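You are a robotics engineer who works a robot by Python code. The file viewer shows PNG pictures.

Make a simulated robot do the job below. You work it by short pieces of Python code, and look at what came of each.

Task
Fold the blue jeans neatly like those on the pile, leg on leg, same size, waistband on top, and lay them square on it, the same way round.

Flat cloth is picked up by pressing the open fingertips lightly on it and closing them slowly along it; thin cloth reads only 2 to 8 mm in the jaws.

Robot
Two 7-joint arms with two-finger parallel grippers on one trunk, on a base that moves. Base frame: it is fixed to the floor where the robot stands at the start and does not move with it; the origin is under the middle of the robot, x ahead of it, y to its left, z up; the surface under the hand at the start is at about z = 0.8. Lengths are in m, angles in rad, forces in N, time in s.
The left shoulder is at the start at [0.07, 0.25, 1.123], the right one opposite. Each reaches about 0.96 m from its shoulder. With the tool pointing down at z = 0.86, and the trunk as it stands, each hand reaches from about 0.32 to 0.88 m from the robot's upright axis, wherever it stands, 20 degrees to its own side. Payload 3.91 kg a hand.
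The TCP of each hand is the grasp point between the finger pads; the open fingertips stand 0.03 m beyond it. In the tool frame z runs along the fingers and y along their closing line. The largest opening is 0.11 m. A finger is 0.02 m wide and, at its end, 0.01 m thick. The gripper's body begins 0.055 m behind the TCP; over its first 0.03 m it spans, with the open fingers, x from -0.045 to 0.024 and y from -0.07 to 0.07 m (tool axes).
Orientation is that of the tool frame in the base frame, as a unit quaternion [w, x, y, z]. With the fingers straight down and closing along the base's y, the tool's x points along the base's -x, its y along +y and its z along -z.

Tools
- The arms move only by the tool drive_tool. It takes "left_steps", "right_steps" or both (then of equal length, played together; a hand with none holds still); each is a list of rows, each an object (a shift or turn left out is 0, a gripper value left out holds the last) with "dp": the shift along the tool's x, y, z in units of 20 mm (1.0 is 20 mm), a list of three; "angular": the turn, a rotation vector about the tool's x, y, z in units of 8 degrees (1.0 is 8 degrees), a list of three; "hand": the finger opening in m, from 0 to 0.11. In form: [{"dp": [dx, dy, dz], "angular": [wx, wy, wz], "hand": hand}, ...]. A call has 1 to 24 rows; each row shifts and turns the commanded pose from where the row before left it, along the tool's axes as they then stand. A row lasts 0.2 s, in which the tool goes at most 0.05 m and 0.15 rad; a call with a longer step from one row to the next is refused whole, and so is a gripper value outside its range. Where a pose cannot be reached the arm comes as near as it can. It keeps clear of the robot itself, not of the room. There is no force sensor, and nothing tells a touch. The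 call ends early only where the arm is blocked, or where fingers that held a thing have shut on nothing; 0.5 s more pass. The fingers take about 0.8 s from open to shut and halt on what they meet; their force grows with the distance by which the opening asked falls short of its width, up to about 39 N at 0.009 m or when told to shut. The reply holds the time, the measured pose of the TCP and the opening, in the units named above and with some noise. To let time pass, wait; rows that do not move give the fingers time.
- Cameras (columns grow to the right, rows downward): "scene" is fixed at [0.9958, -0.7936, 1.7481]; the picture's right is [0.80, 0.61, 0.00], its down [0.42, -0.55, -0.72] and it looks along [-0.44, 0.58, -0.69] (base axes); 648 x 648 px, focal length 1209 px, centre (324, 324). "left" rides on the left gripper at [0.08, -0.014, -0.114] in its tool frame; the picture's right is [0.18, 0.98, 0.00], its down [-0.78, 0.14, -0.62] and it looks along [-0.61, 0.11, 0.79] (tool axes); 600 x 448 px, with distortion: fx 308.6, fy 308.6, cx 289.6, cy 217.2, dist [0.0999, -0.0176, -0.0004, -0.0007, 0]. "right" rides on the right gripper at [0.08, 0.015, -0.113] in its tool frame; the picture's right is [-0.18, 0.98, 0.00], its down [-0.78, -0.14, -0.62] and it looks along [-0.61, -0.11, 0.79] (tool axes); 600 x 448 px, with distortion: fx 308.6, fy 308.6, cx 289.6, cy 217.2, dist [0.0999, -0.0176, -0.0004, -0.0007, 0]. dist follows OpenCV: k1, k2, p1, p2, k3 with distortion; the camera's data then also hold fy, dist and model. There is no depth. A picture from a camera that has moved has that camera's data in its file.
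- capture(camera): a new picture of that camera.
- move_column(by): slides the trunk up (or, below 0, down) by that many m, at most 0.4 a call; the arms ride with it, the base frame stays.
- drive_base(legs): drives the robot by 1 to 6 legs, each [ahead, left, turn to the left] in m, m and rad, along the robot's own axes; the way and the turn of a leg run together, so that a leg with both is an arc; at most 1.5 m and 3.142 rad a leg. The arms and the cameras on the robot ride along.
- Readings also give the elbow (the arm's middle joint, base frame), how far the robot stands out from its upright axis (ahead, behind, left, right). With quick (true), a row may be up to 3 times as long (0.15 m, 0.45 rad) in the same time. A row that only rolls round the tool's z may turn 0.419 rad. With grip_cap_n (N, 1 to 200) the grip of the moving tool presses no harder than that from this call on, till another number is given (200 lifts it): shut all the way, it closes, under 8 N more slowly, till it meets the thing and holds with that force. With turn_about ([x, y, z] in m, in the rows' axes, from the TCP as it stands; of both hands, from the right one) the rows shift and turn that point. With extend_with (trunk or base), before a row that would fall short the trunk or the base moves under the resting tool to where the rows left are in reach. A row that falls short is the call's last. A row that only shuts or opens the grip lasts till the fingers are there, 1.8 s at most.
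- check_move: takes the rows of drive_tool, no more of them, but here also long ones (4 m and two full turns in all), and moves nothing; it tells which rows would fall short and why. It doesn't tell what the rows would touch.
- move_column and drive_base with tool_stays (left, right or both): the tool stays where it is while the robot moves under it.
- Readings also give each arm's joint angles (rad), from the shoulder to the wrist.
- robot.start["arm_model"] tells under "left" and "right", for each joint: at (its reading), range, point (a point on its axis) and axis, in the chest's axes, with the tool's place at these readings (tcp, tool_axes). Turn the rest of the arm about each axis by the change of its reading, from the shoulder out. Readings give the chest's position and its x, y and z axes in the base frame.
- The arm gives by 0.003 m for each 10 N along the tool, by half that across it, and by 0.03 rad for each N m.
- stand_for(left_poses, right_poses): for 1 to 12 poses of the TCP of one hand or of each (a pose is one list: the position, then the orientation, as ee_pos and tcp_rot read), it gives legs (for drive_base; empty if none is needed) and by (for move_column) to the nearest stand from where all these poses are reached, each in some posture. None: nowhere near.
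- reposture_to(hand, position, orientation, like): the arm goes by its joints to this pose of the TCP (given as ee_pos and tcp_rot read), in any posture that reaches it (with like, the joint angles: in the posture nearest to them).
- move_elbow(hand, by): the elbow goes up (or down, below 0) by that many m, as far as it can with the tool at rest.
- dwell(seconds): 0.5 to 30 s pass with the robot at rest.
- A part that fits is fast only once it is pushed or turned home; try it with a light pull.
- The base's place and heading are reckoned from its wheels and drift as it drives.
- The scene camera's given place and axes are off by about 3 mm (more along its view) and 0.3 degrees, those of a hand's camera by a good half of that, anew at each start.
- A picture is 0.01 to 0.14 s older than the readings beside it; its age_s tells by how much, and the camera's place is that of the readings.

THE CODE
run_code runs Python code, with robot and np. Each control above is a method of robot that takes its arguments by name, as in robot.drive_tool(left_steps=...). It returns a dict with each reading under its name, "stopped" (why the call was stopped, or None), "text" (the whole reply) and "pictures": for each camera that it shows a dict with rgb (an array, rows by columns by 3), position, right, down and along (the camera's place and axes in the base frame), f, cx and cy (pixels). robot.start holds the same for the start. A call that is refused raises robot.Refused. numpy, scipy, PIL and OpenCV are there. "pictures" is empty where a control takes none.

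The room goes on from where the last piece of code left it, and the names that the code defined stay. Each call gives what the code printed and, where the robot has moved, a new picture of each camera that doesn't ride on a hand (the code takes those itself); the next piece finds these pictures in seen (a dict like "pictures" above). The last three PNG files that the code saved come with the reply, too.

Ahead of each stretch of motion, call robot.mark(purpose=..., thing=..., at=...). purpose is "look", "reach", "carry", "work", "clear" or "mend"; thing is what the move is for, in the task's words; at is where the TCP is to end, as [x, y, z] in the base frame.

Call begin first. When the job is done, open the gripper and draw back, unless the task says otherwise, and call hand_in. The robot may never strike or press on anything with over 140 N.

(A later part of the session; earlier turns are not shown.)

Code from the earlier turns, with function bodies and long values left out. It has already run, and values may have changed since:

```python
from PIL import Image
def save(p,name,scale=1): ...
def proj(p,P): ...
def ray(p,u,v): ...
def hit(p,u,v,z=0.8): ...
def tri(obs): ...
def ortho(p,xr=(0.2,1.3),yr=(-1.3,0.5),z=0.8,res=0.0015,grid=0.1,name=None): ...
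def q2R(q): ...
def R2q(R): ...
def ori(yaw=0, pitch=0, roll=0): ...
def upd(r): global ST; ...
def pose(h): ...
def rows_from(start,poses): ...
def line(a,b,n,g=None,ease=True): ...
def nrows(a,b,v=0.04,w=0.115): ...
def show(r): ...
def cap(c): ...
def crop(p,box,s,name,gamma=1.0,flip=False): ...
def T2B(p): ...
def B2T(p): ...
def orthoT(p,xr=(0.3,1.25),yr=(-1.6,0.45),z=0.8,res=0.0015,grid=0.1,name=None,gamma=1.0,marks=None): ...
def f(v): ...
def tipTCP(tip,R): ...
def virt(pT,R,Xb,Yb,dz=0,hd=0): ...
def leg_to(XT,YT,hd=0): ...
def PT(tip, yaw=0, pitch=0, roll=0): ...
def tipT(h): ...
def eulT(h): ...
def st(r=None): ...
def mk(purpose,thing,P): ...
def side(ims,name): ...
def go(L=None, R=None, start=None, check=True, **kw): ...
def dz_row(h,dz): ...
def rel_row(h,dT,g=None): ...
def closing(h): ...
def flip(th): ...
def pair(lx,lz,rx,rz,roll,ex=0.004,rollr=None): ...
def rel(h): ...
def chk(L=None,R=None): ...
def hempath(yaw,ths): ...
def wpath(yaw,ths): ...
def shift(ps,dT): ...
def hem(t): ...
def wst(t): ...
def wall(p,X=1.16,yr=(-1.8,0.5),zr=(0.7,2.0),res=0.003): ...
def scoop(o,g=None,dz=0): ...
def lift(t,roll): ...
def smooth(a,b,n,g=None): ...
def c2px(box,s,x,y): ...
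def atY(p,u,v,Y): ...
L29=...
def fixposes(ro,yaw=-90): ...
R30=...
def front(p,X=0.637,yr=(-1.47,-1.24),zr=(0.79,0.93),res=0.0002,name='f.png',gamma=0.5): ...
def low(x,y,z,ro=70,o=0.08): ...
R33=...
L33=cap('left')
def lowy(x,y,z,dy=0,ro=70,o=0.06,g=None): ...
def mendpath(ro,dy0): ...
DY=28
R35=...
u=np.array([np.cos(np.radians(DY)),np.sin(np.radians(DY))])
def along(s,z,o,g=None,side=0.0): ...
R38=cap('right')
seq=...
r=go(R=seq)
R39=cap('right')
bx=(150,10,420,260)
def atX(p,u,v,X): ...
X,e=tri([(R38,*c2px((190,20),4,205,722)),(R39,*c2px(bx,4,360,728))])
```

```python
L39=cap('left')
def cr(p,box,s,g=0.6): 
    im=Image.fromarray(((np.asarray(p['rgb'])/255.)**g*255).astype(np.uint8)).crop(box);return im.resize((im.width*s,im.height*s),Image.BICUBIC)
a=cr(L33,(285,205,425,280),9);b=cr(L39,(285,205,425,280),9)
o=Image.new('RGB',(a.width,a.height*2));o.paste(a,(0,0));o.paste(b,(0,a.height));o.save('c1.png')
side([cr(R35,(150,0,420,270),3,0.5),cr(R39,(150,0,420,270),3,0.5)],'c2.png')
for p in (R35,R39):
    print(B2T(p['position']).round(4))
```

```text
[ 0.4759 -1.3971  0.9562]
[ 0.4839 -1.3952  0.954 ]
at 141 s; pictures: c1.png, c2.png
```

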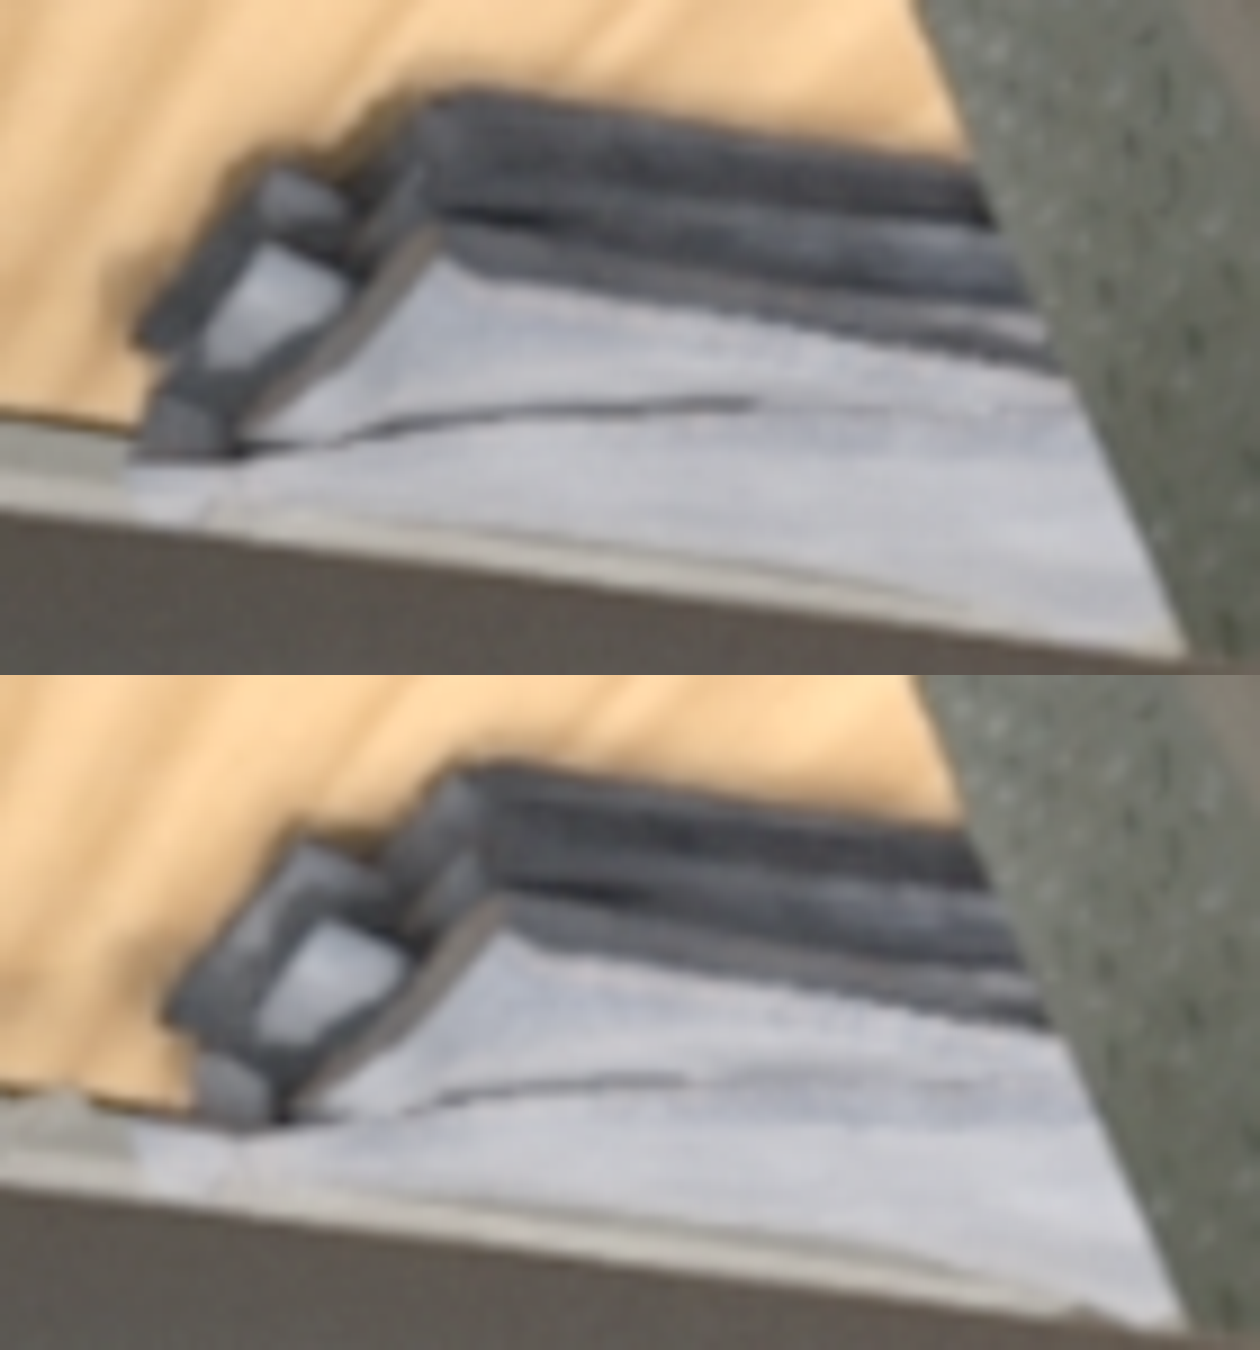

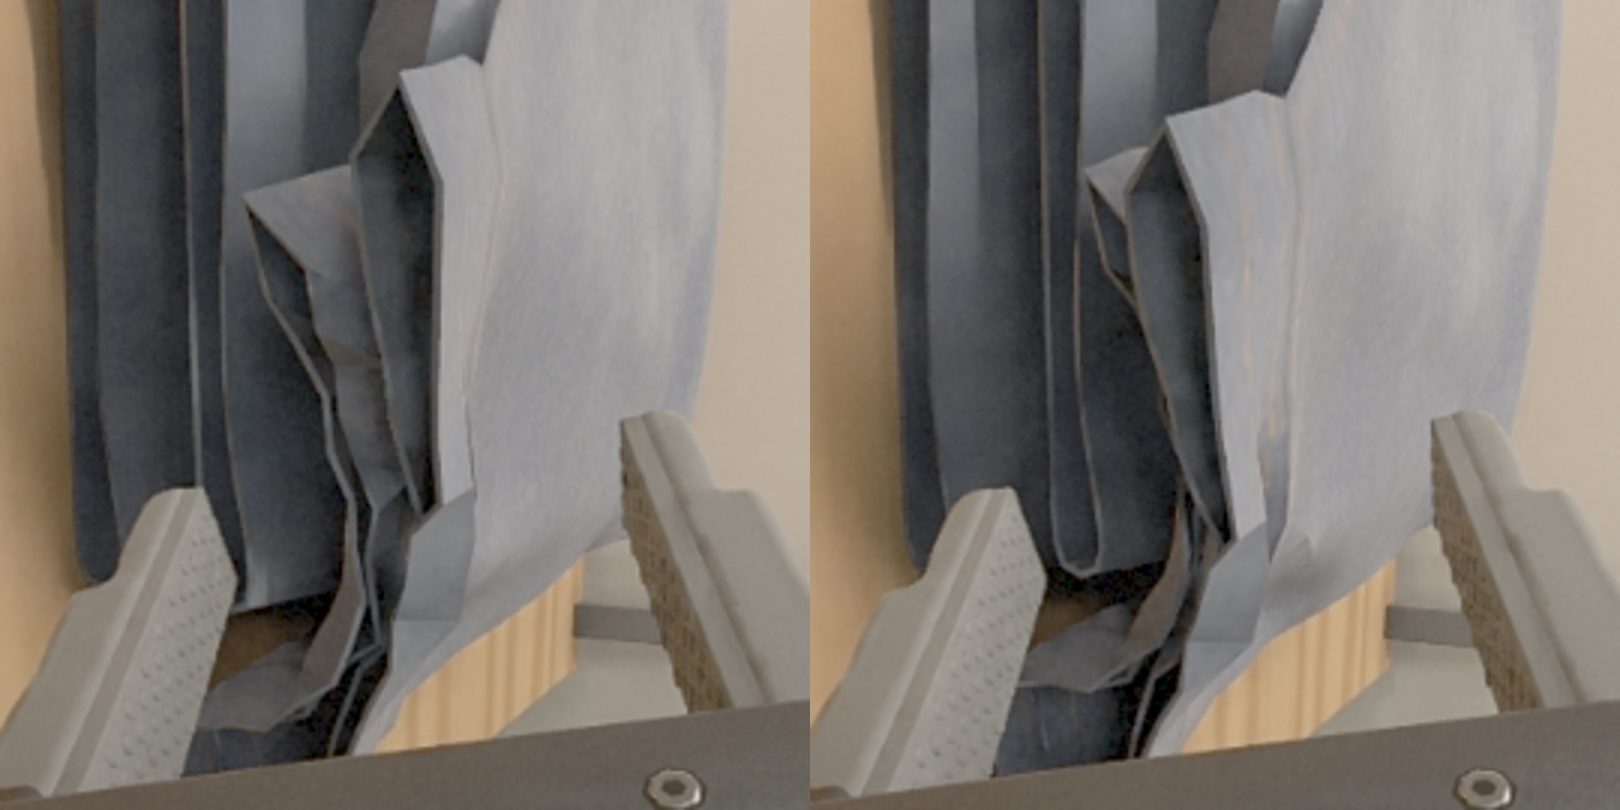

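```python
lb=(285,205);bx=(150,10)
for nm,a,b in (('top corner',(133,455),(476,118)),('bottom corner',(200,390),(367,188))):
    X,e=tri([(L39,*c2px(lb,9,*a)),(R39,*c2px(bx,4,*b))]);print(nm,B2T(X).round(3),np.round(e,4))
for nm,a,b in (('before: top corner',(127,465),(569/2,50/2)),('before: bottom corner',(148,400),(463/2,131/2))):
    X,e=tri([(L33,*c2px(lb,9,*a)),(R35,*b)]);print(nm,B2T(X).round(3),np.round(e,4))
for p,nm,a,z in ((L33,'pile top left before',(265,243),0.85),(L39,'pile top left now',(324,247),0.85),(L33,'lower left before',(275,170),0.825),(L39,'lower left now',(305,167),0.825),(L33,'our knee before',(440,258),0.88),(L39,'our knee now',(505,258),0.88)):
    print(nm,B2T(hit(p,*c2px(lb,9,*a),z)).round(3))
print('L29 top left',B2T(hit(L29,*c2px((190,140),6,215,366),0.85)).round(3),'lower left',B2T(hit(L29,*c2px((190,140),6,243,310),0.825)).round(3),'our knee',B2T(hit(L29,*c2px((190,140),6,292,349),0.88)).round(3))
for z in (0.84,0.845): print('pile top edge',B2T(hit(R39,*c2px(bx,4,357,400),z)).round(3),B2T(hit(R39,*c2px(bx,4,362,60),z)).round(3),'before',B2T(hit(R35,*c2px((150,30),4,298,250),z)).round(3),'first',B2T(hit(R30,*c2px((130,40),4,430,330),z)).round(3))
print('table edge now',B2T(hit(L39,*(2*np.array([0,0])+[150,165]),0.8)).round(3))
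save(L39,'L.png',2)
```

```text
top corner [ 0.629 -1.346  0.887] [0.0037 0.0037]
bottom corner [ 0.651 -1.345  0.859] [0.004 0.004]
before: top corner [ 0.627 -1.34   0.894] [0.0023 0.0023]
before: bottom corner [ 0.634 -1.353  0.863] [0.0046 0.0046]
pile top left before [ 0.649 -1.231  0.85 ]
pile top left now [ 0.668 -1.227  0.85 ]
lower left before [ 0.65  -1.228  0.825]
lower left now [ 0.659 -1.223  0.825]
our knee before [ 0.684 -1.151  0.88 ]
our knee now [ 0.702 -1.145  0.88 ]
L29 top left [ 0.645 -1.234  0.85 ] lower left [ 0.652 -1.229  0.825] our knee [ 0.68  -1.148  0.88 ]
pile top edge [ 0.67  -1.368  0.84 ] [ 0.676 -1.318  0.84 ] before [ 0.651 -1.36   0.84 ] first [ 0.639 -1.347  0.84 ]
pile top edge [ 0.662 -1.37   0.845] [ 0.667 -1.322  0.845] before [ 0.644 -1.362  0.845] first [ 0.633 -1.345  0.845]
table edge now [ 0.213 -1.089  0.8  ]
at 141 s; pictures: L.png
```

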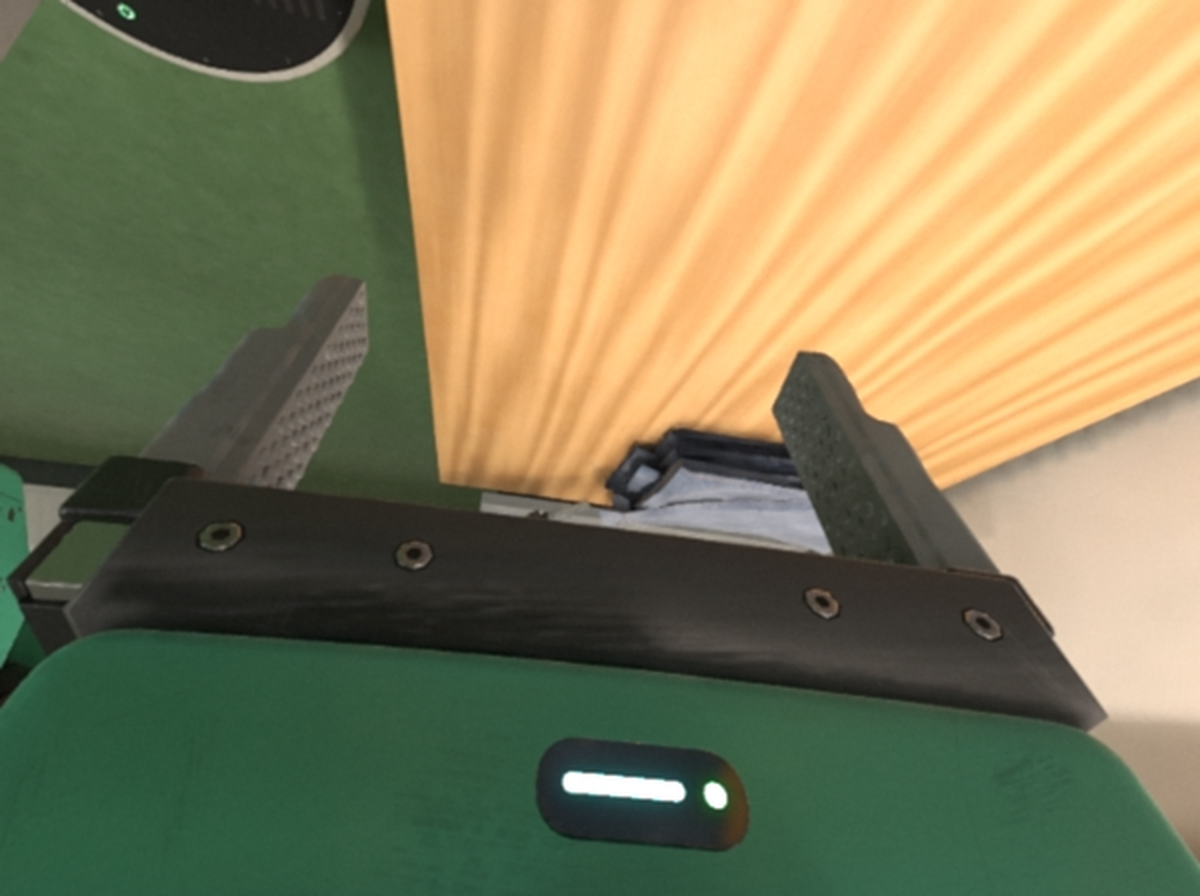

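```python
def lw(x,y,z,o=0.07,g=None,dy=DY): return lowy(x,y,z,dy,o=o,g=g)
seq=[lw(0.627,-1.397,0.851),lw(0.632,-1.380,0.846),lw(0.644,-1.369,0.844),lw(0.657,-1.362,0.844),lw(0.666,-1.357,0.845),lw(0.667,-1.3565,0.853),lw(0.667,-1.3565,0.863),lw(0.668,-1.356,0.872)]
mk('mend','waistband of the blue jeans',lw(0.683,-1.348,0.876))
r=go(R=seq)
if r:
    st(r);R40=cap('right');L40=cap('left');crop(R40,(150,10,420,260),4,'c1.png',0.5)
    cr(L40,(285,205,425,280),9).save('c2.png')
```

```text
left tip [ 0.4829 -0.5478  1.1028] ypr [-89.5  27.8   0. ] open 0.1096 elbow [ 0.14 -0.32  1.23] q [1.635, 1.239, -1.428, 1.641, 2.046, -1.562, -1.112]
  right tip [ 0.6783 -1.3509  0.9049] ypr [-62.   -0.   70.1] open 0.07 elbow [ 0.12 -1.48  0.97] q [0.449, 0.822, -0.37, 1.414, -1.559, 0.545, -2.321]
  t 142.7 chest z 1.212
at 143 s; pictures: scene, c1.png, c2.png
```

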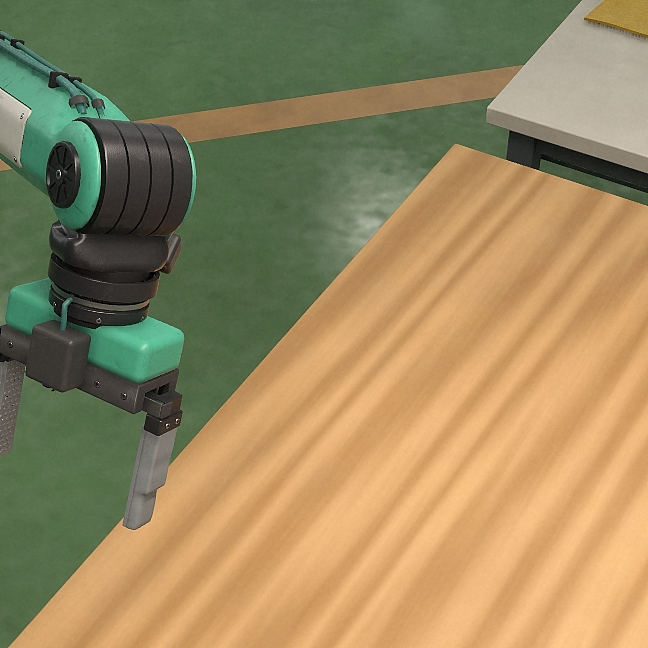

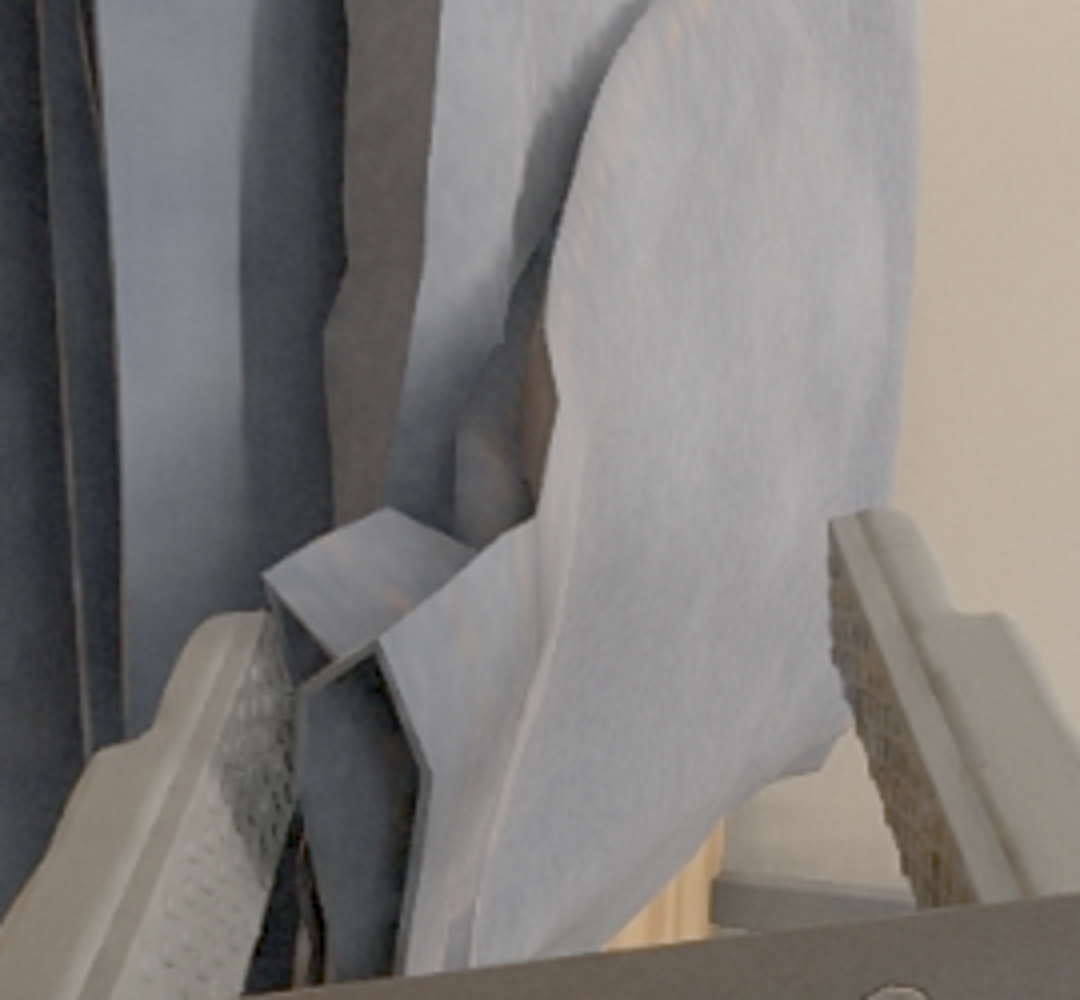

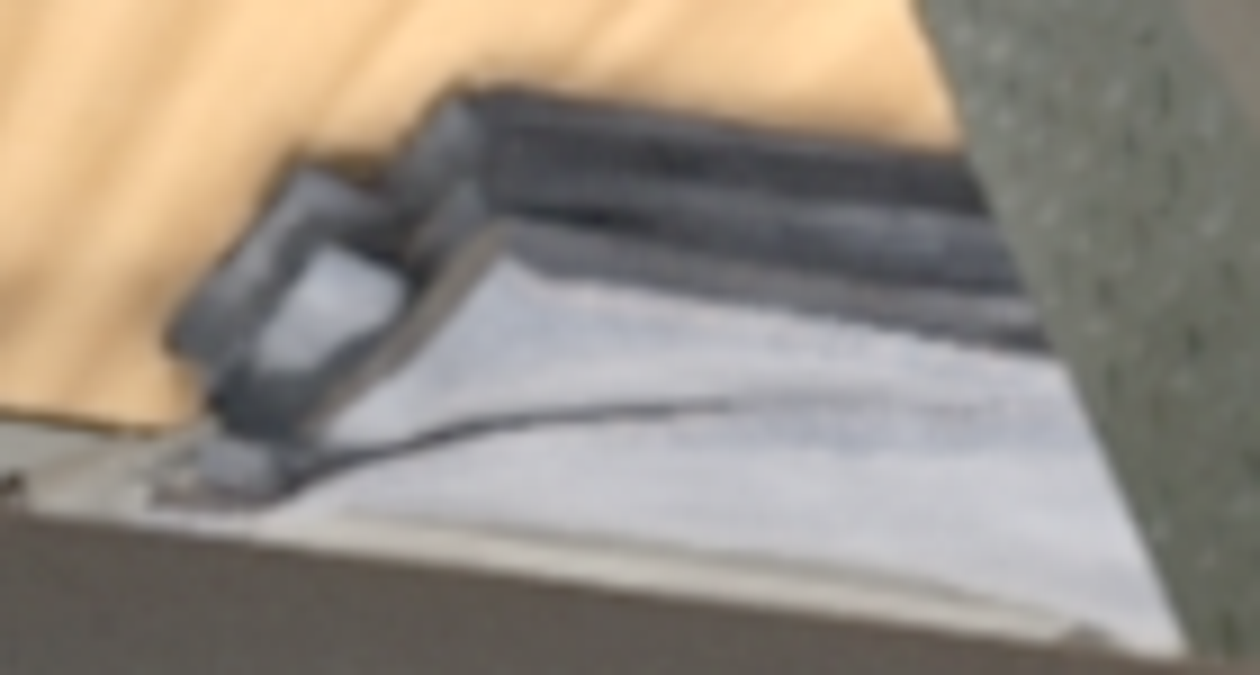

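```python
seq=[lw(0.674,-1.353,0.872),lw(0.682,-1.349,0.872),lw(0.683,-1.3485,0.872)]
r=go(R=seq);st(r);R41=cap('right');crop(R41,(150,10,420,260),4,'c1.png',0.5)
P,R=pose('right')
for dz in (0.03,0.02,0.01,0.0): print(dz,[((proj(R41,P+R.apply([sx*0.01,-0.035,dz]))[:2]-[150,10])*4).round() for sx in (1,-1)])
```

```text
left tip [ 0.4828 -0.5479  1.1029] ypr [-89.7  27.8   0.1] open 0.1096 elbow [ 0.14 -0.32  1.23] q [1.635, 1.239, -1.428, 1.642, 2.046, -1.562, -1.112]
  right tip [ 0.6936 -1.3423  0.9046] ypr [-62.   -0.   70.1] open 0.0701 elbow [ 0.14 -1.47  0.97] q [0.492, 0.789, -0.394, 1.374, -1.58, 0.55, -2.32]
  t 143.5 chest z 1.212
0.03 [array([277., 613.]), array([324., 740.])]
0.02 [array([263., 652.]), array([312., 782.])]
0.01 [array([247., 695.]), array([300., 828.])]
0.0 [array([229., 743.]), array([286., 879.])]
at 144 s; pictures: scene, c1.png
```

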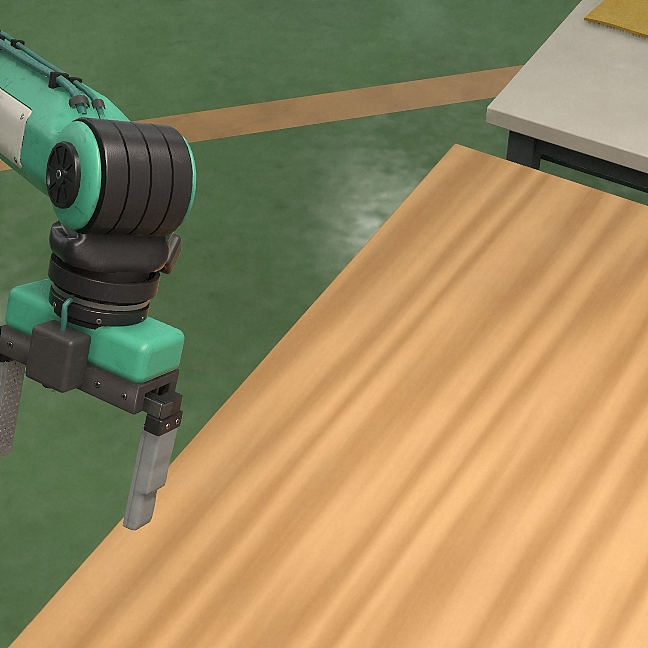

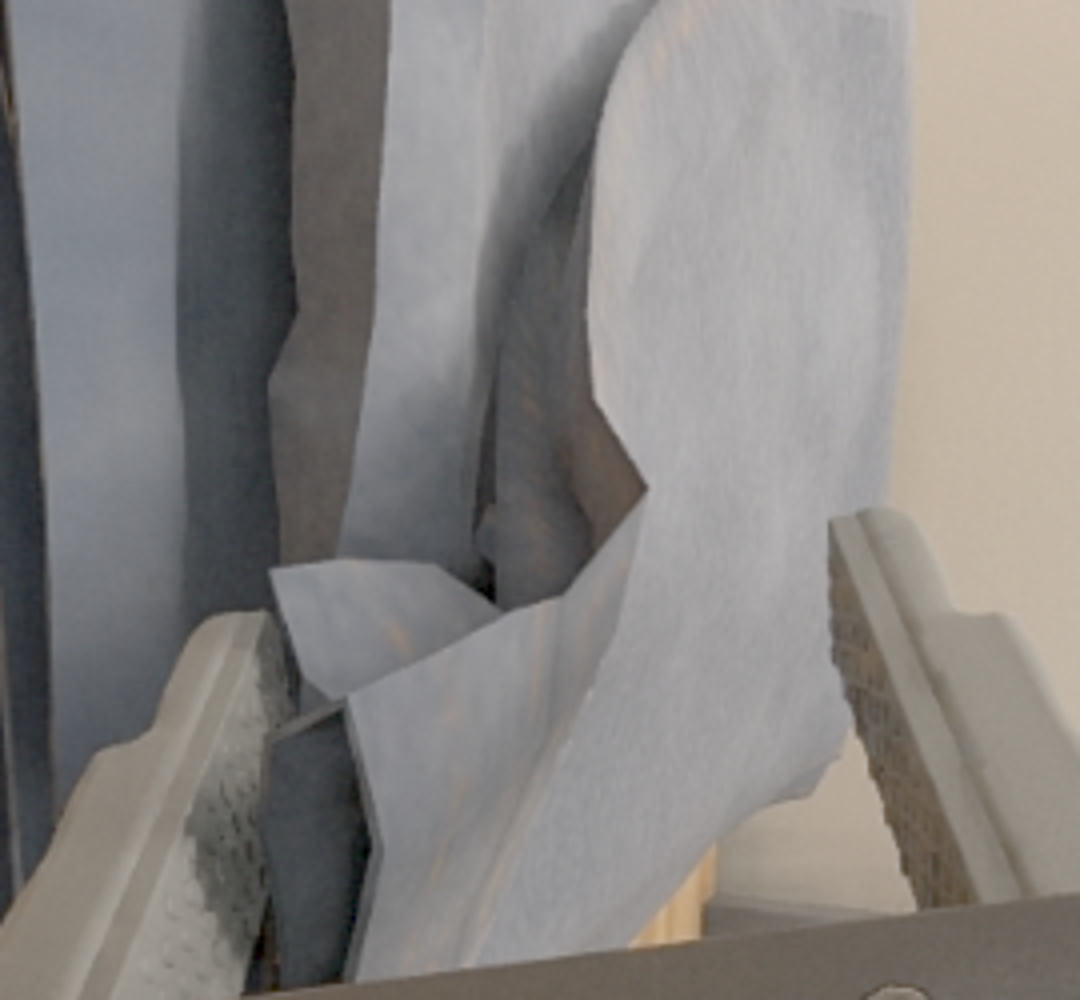

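```python
seq=[lw(0.675,-1.353,0.872),lw(0.664,-1.359,0.872),lw(0.650,-1.366,0.871),lw(0.634,-1.375,0.868),lw(0.616,-1.386,0.862),lw(0.606,-1.405,0.853,dy=26),lw(0.610,-1.432,0.843,dy=24),lw(0.620,-1.455,0.837,dy=22),lw(0.626,-1.465,0.835,dy=22)]
r=go(R=seq[:5]);R42=cap('right')
r=go(R=seq[5:]);st(r);R43=cap('right');L43=cap('left')
side([cr(R42,(150,0,420,270),3,0.5),cr(R43,(150,0,420,270),3,0.5)],'c1.png');save(R43,'R.png',2);cr(L43,(285,205,425,280),9).save('c2.png')
```

```text
left tip [ 0.4829 -0.5482  1.1029] ypr [-89.7  27.8   0.1] open 0.1096 elbow [ 0.14 -0.32  1.23] q [1.635, 1.239, -1.428, 1.641, 2.046, -1.562, -1.112]
  right tip [ 0.6375 -1.4598  0.8675] ypr [-67.7  -0.1  70. ] open 0.07 elbow [ 0.08 -1.49  0.97] q [0.274, 0.869, -0.182, 1.323, -1.335, 0.557, -2.583]
  t 146.6 chest z 1.212
at 147 s; pictures: scene, c1.png, R.png, c2.png
```

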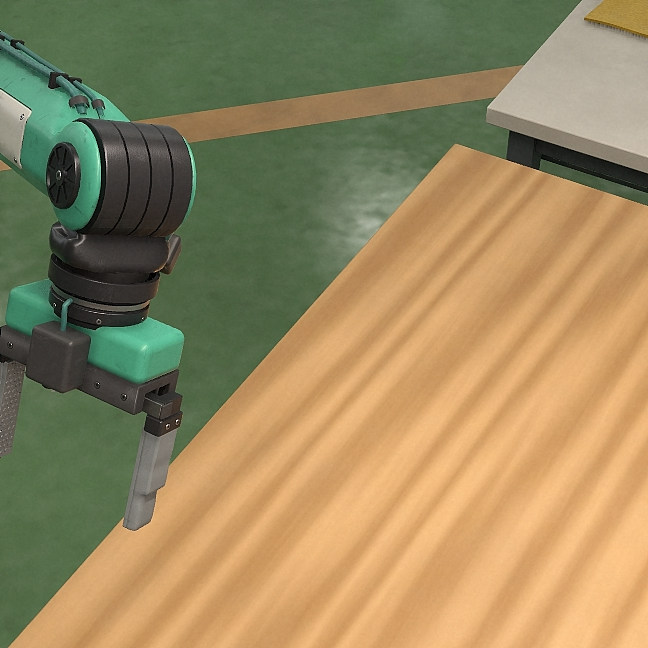

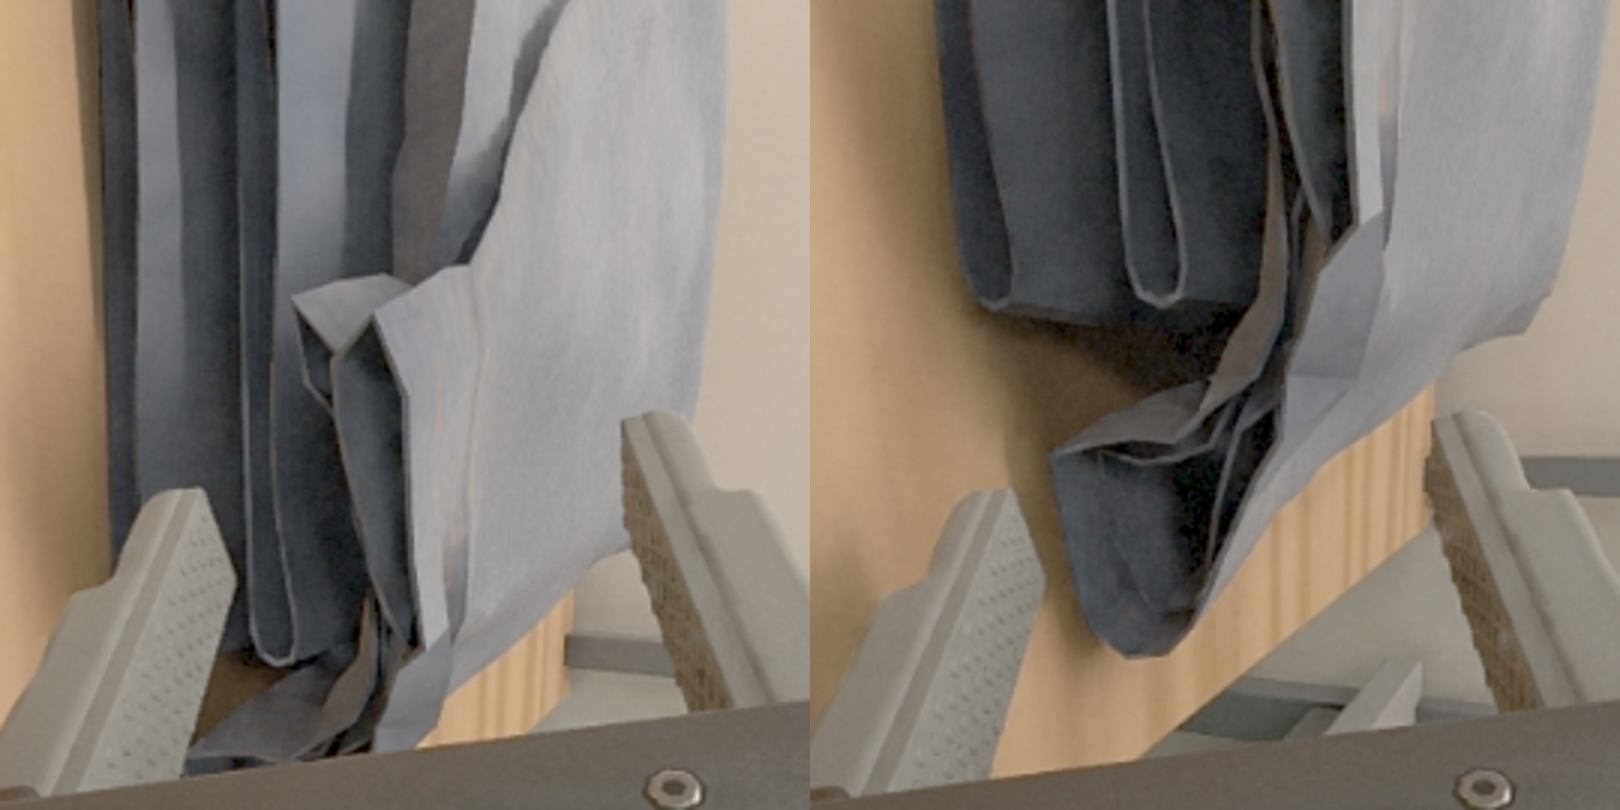

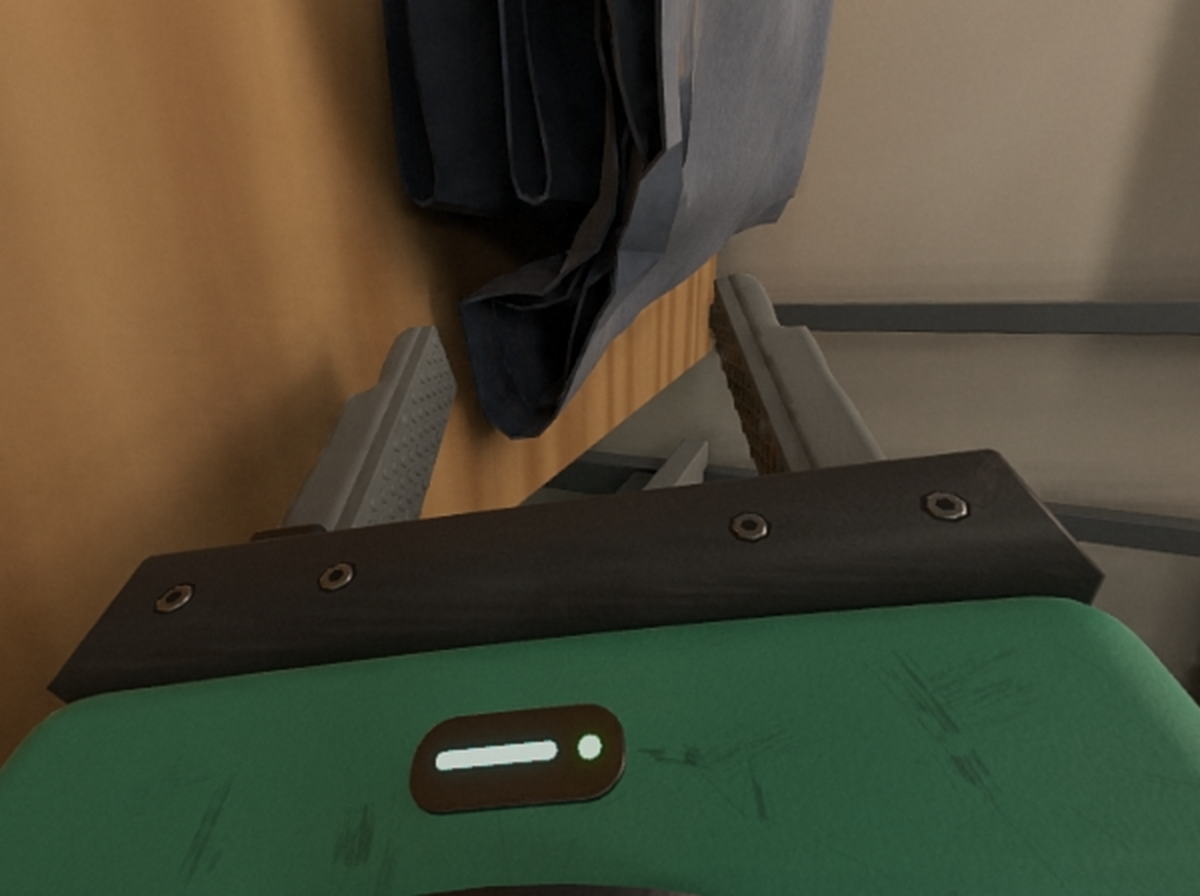

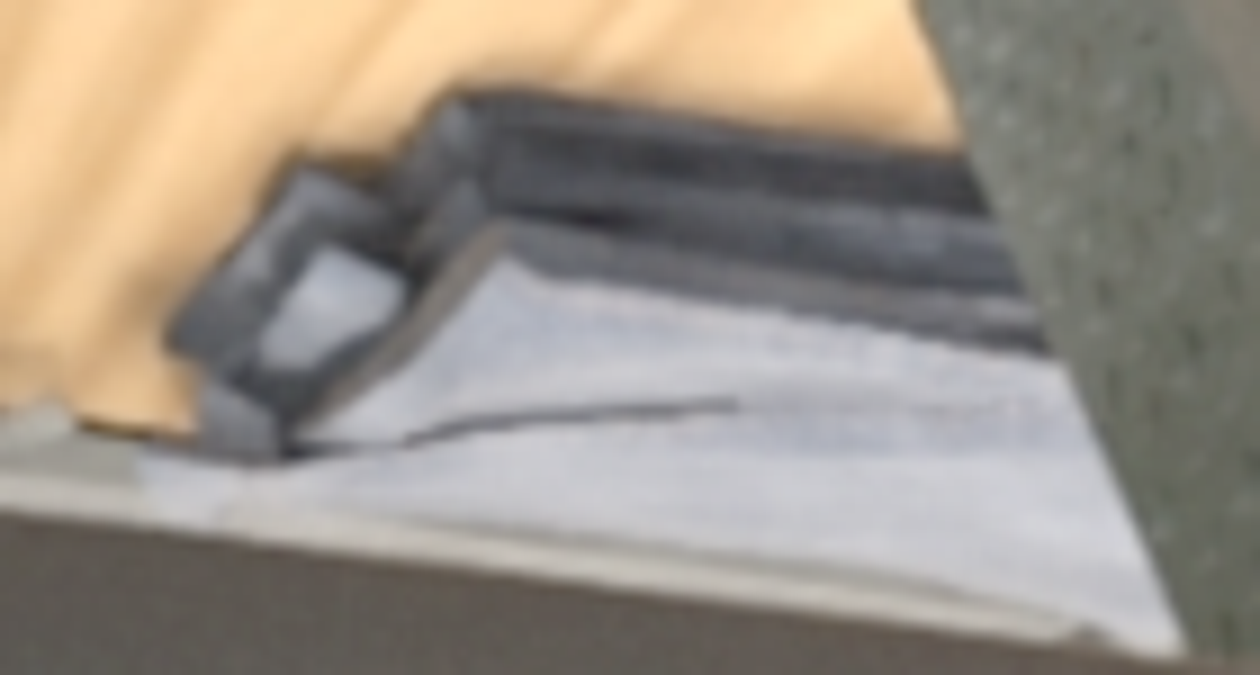

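```python
b3=(150,0)
def p42(x,y): return c2px(b3,3,x,y)
def p43(x,y): return c2px(b3,3,x-810,y)
for nm,a,b in (('pile top loop',(278,666),(1160,308)),('top crimp',(425,652),(1353,226)),('hang crease',(188,755),(1052,457)),('bottom edge knee',(298,762),(1172,443)),('bottom edge 2',(325,730),(1203,412))):
    X,e=tri([(R42,*p42(*a)),(R43,*p43(*b))]);print(nm,B2T(X).round(3),np.round(e,4))
bx=(150,10)
for nm,a,b in (('pile top loop',(360,728),(1160,308)),('lower loop',(147,727),(995,310)),('hang crease',(272,868),(1052,457)),('edge knee',(375,880),(1172,443))):
    X,e=tri([(R39,*c2px(bx,4,*a)),(R43,*p43(*b))]);print(nm,B2T(X).round(3),np.round(e,4))
front(R43,X=0.675,yr=(-1.53,-1.36),zr=(0.79,0.91),res=0.00016)
```

```text
pile top loop [ 0.674 -1.424  0.838] [0.0005 0.0005]
top crimp [ 0.661 -1.414  0.883] [0. 0.]
hang crease [ 0.685 -1.456  0.801] [0.0004 0.0004]
bottom edge knee [ 0.683 -1.453  0.836] [0.0011 0.0011]
bottom edge 2 [ 0.694 -1.446  0.839] [0.0007 0.0007]
pile top loop [ 0.674 -1.424  0.837] [0.0013 0.0013]
lower loop [ 0.652 -1.423  0.81 ] [0.0025 0.0025]
hang crease [ 0.699 -1.458  0.795] [0.0023 0.0023]
edge knee [ 0.674 -1.451  0.839] [0.0007 0.0007]
at 147 s; pictures: f.png
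```

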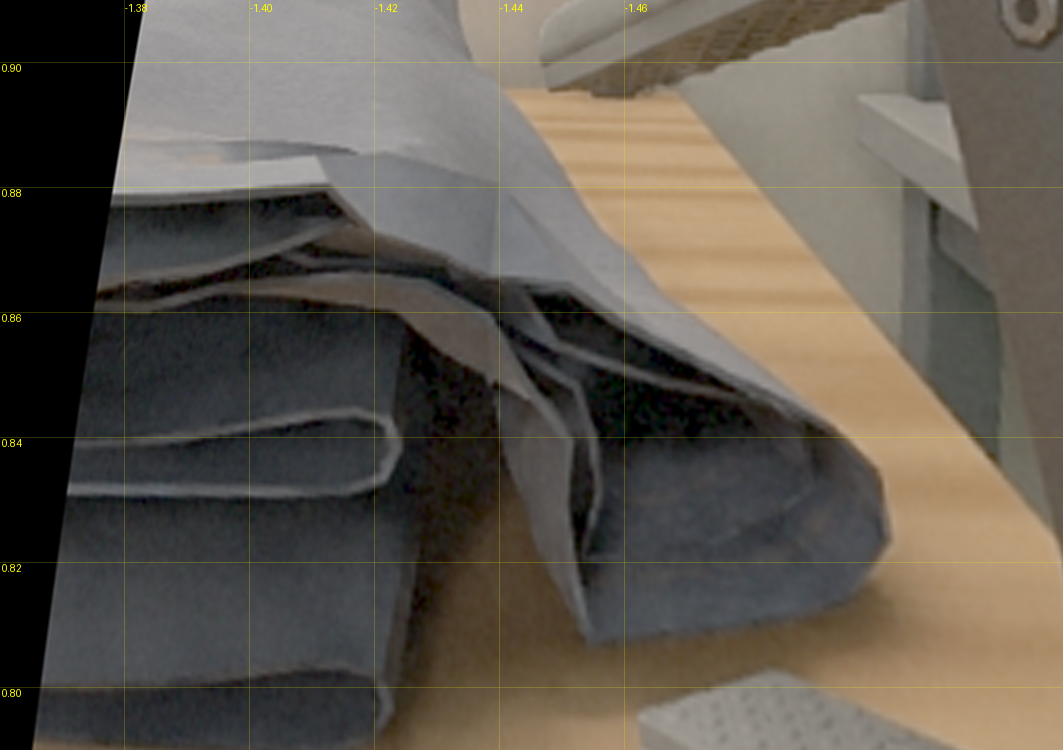

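```python
def lw2(x,y,z,dy,o=0.095,g=None): return lowy(x,y,z,dy,o=o,g=g)
mouth=lw2(0.660,-1.440,0.823,8,g=0.095)
plan=[mouth,lw2(0.708,-1.438,0.823,8),lw2(0.708,-1.438,0.878,14),lw2(0.70,-1.40,0.88,28),lw2(0.70,-1.40,0.893,28,o=0.006),lw2(0.695,-1.35,0.897,19,o=0.006),lw2(0.697,-1.295,0.895,9,o=0.006),lw2(0.63,-1.305,0.89,9,o=0.05)]
chk(R=plan)
r=go(R=line(pose('right'),mouth[:2],5,0.095))
if r:
    st(r);R44=cap('right');crop(R44,(130,30,400,270),4,'c1.png',0.5)
    P,R=pose('right');print('pad edge',B2T(P+R.apply([0,-0.0475,0.03])).round(4))
    front(R44,X=0.675,yr=(-1.53,-1.36),zr=(0.79,0.91),res=0.00016)
```

```text
every row is in reach
  left tip [ 0.483  -0.548   1.1027] ypr [-89.7  27.8   0.1] open 0.1096 elbow [ 0.14 -0.32  1.22] q [1.637, 1.239, -1.428, 1.641, 2.046, -1.562, -1.112]
  right tip [ 0.6765 -1.4379  0.8673] ypr [-82.    0.1  69.6] open 0.095 elbow [ 0.1  -1.48  0.96] q [0.354, 0.833, -0.33, 1.398, -2.124, 0.349, -1.724]
  t 148.1 chest z 1.2116
pad edge [ 0.6601 -1.4403  0.8228]
at 148 s; pictures: scene, c1.png, f.png
```

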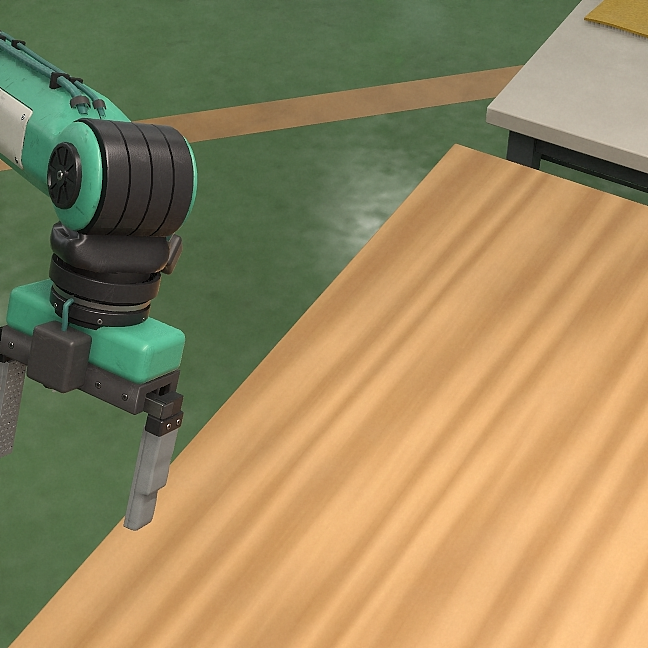

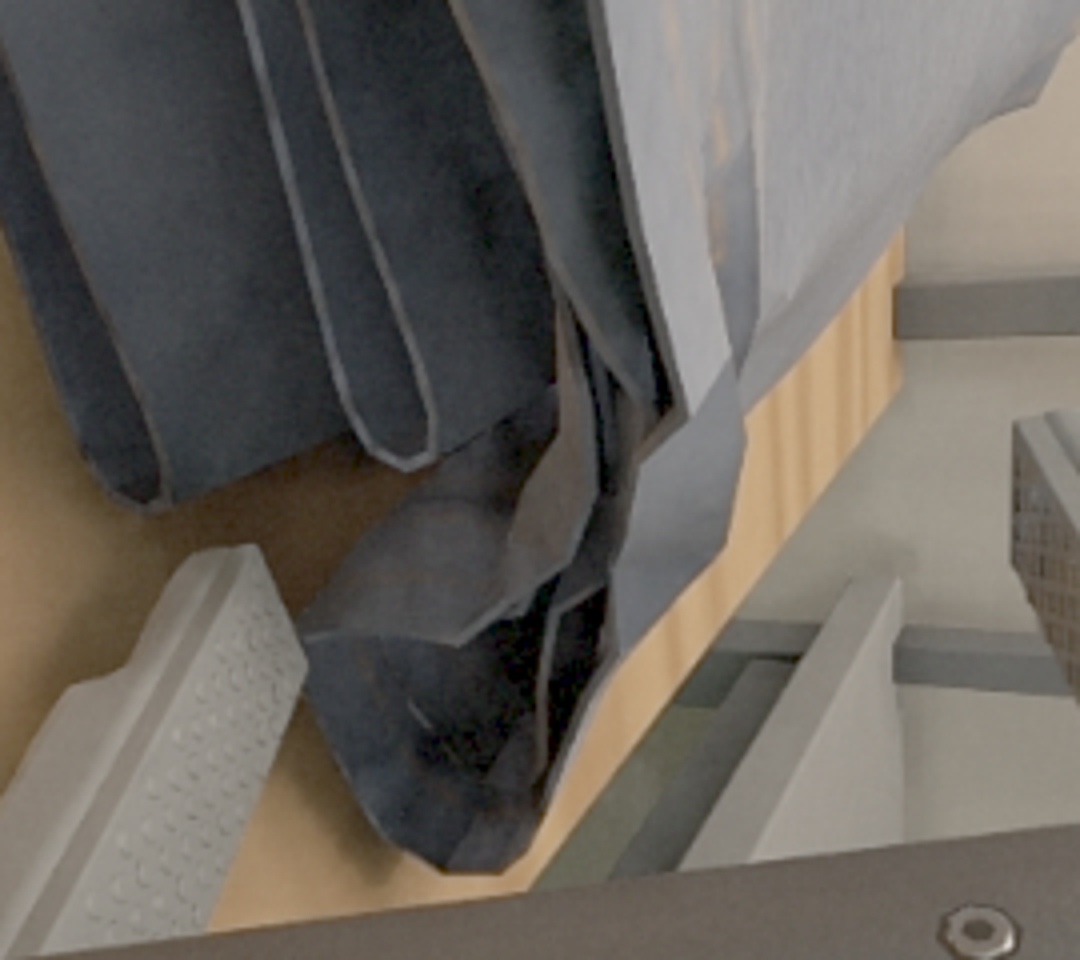

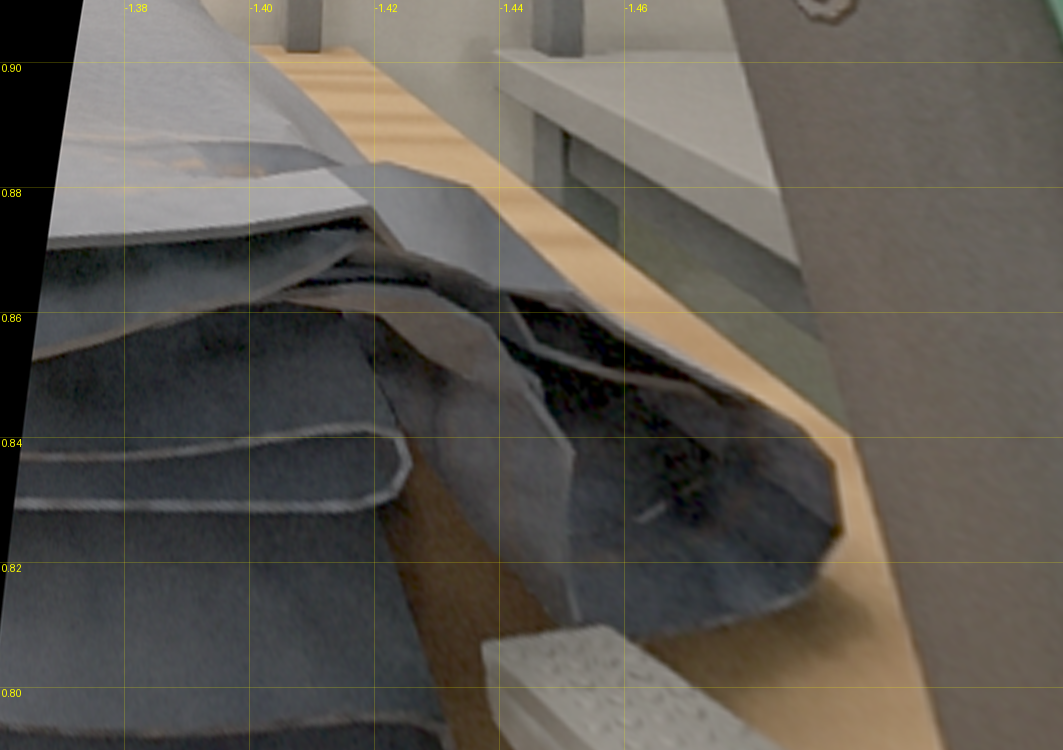

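```python
seq=[lw2(0.668,-1.4385,0.823,8),lw2(0.680,-1.4385,0.823,8),lw2(0.694,-1.4385,0.823,8),lw2(0.707,-1.4385,0.824,8),lw2(0.710,-1.439,0.834,8),lw2(0.710,-1.439,0.848,8),lw2(0.710,-1.439,0.862,8),lw2(0.710,-1.439,0.875,9),lw2(0.710,-1.438,0.881,10)]
r=go(R=seq)
if r:
    st(r);R45=cap('right');L45=cap('left');crop(R45,(130,30,400,270),4,'c1.png',0.5);cr(L45,(285,205,425,280),9).save('c2.png')
```

```text
left tip [ 0.4831 -0.548   1.1028] ypr [-89.5  27.8   0. ] open 0.1096 elbow [ 0.14 -0.32  1.22] q [1.637, 1.239, -1.428, 1.642, 2.046, -1.562, -1.112]
  right tip [ 0.7257 -1.4356  0.9255] ypr [-80.2  -0.   70.3] open 0.0951 elbow [ 0.15 -1.48  0.99] q [0.559, 0.833, -0.422, 1.309, -2.005, 0.421, -1.808]
  t 150.5 chest z 1.2117
at 150 s; pictures: scene, c1.png, c2.png
```

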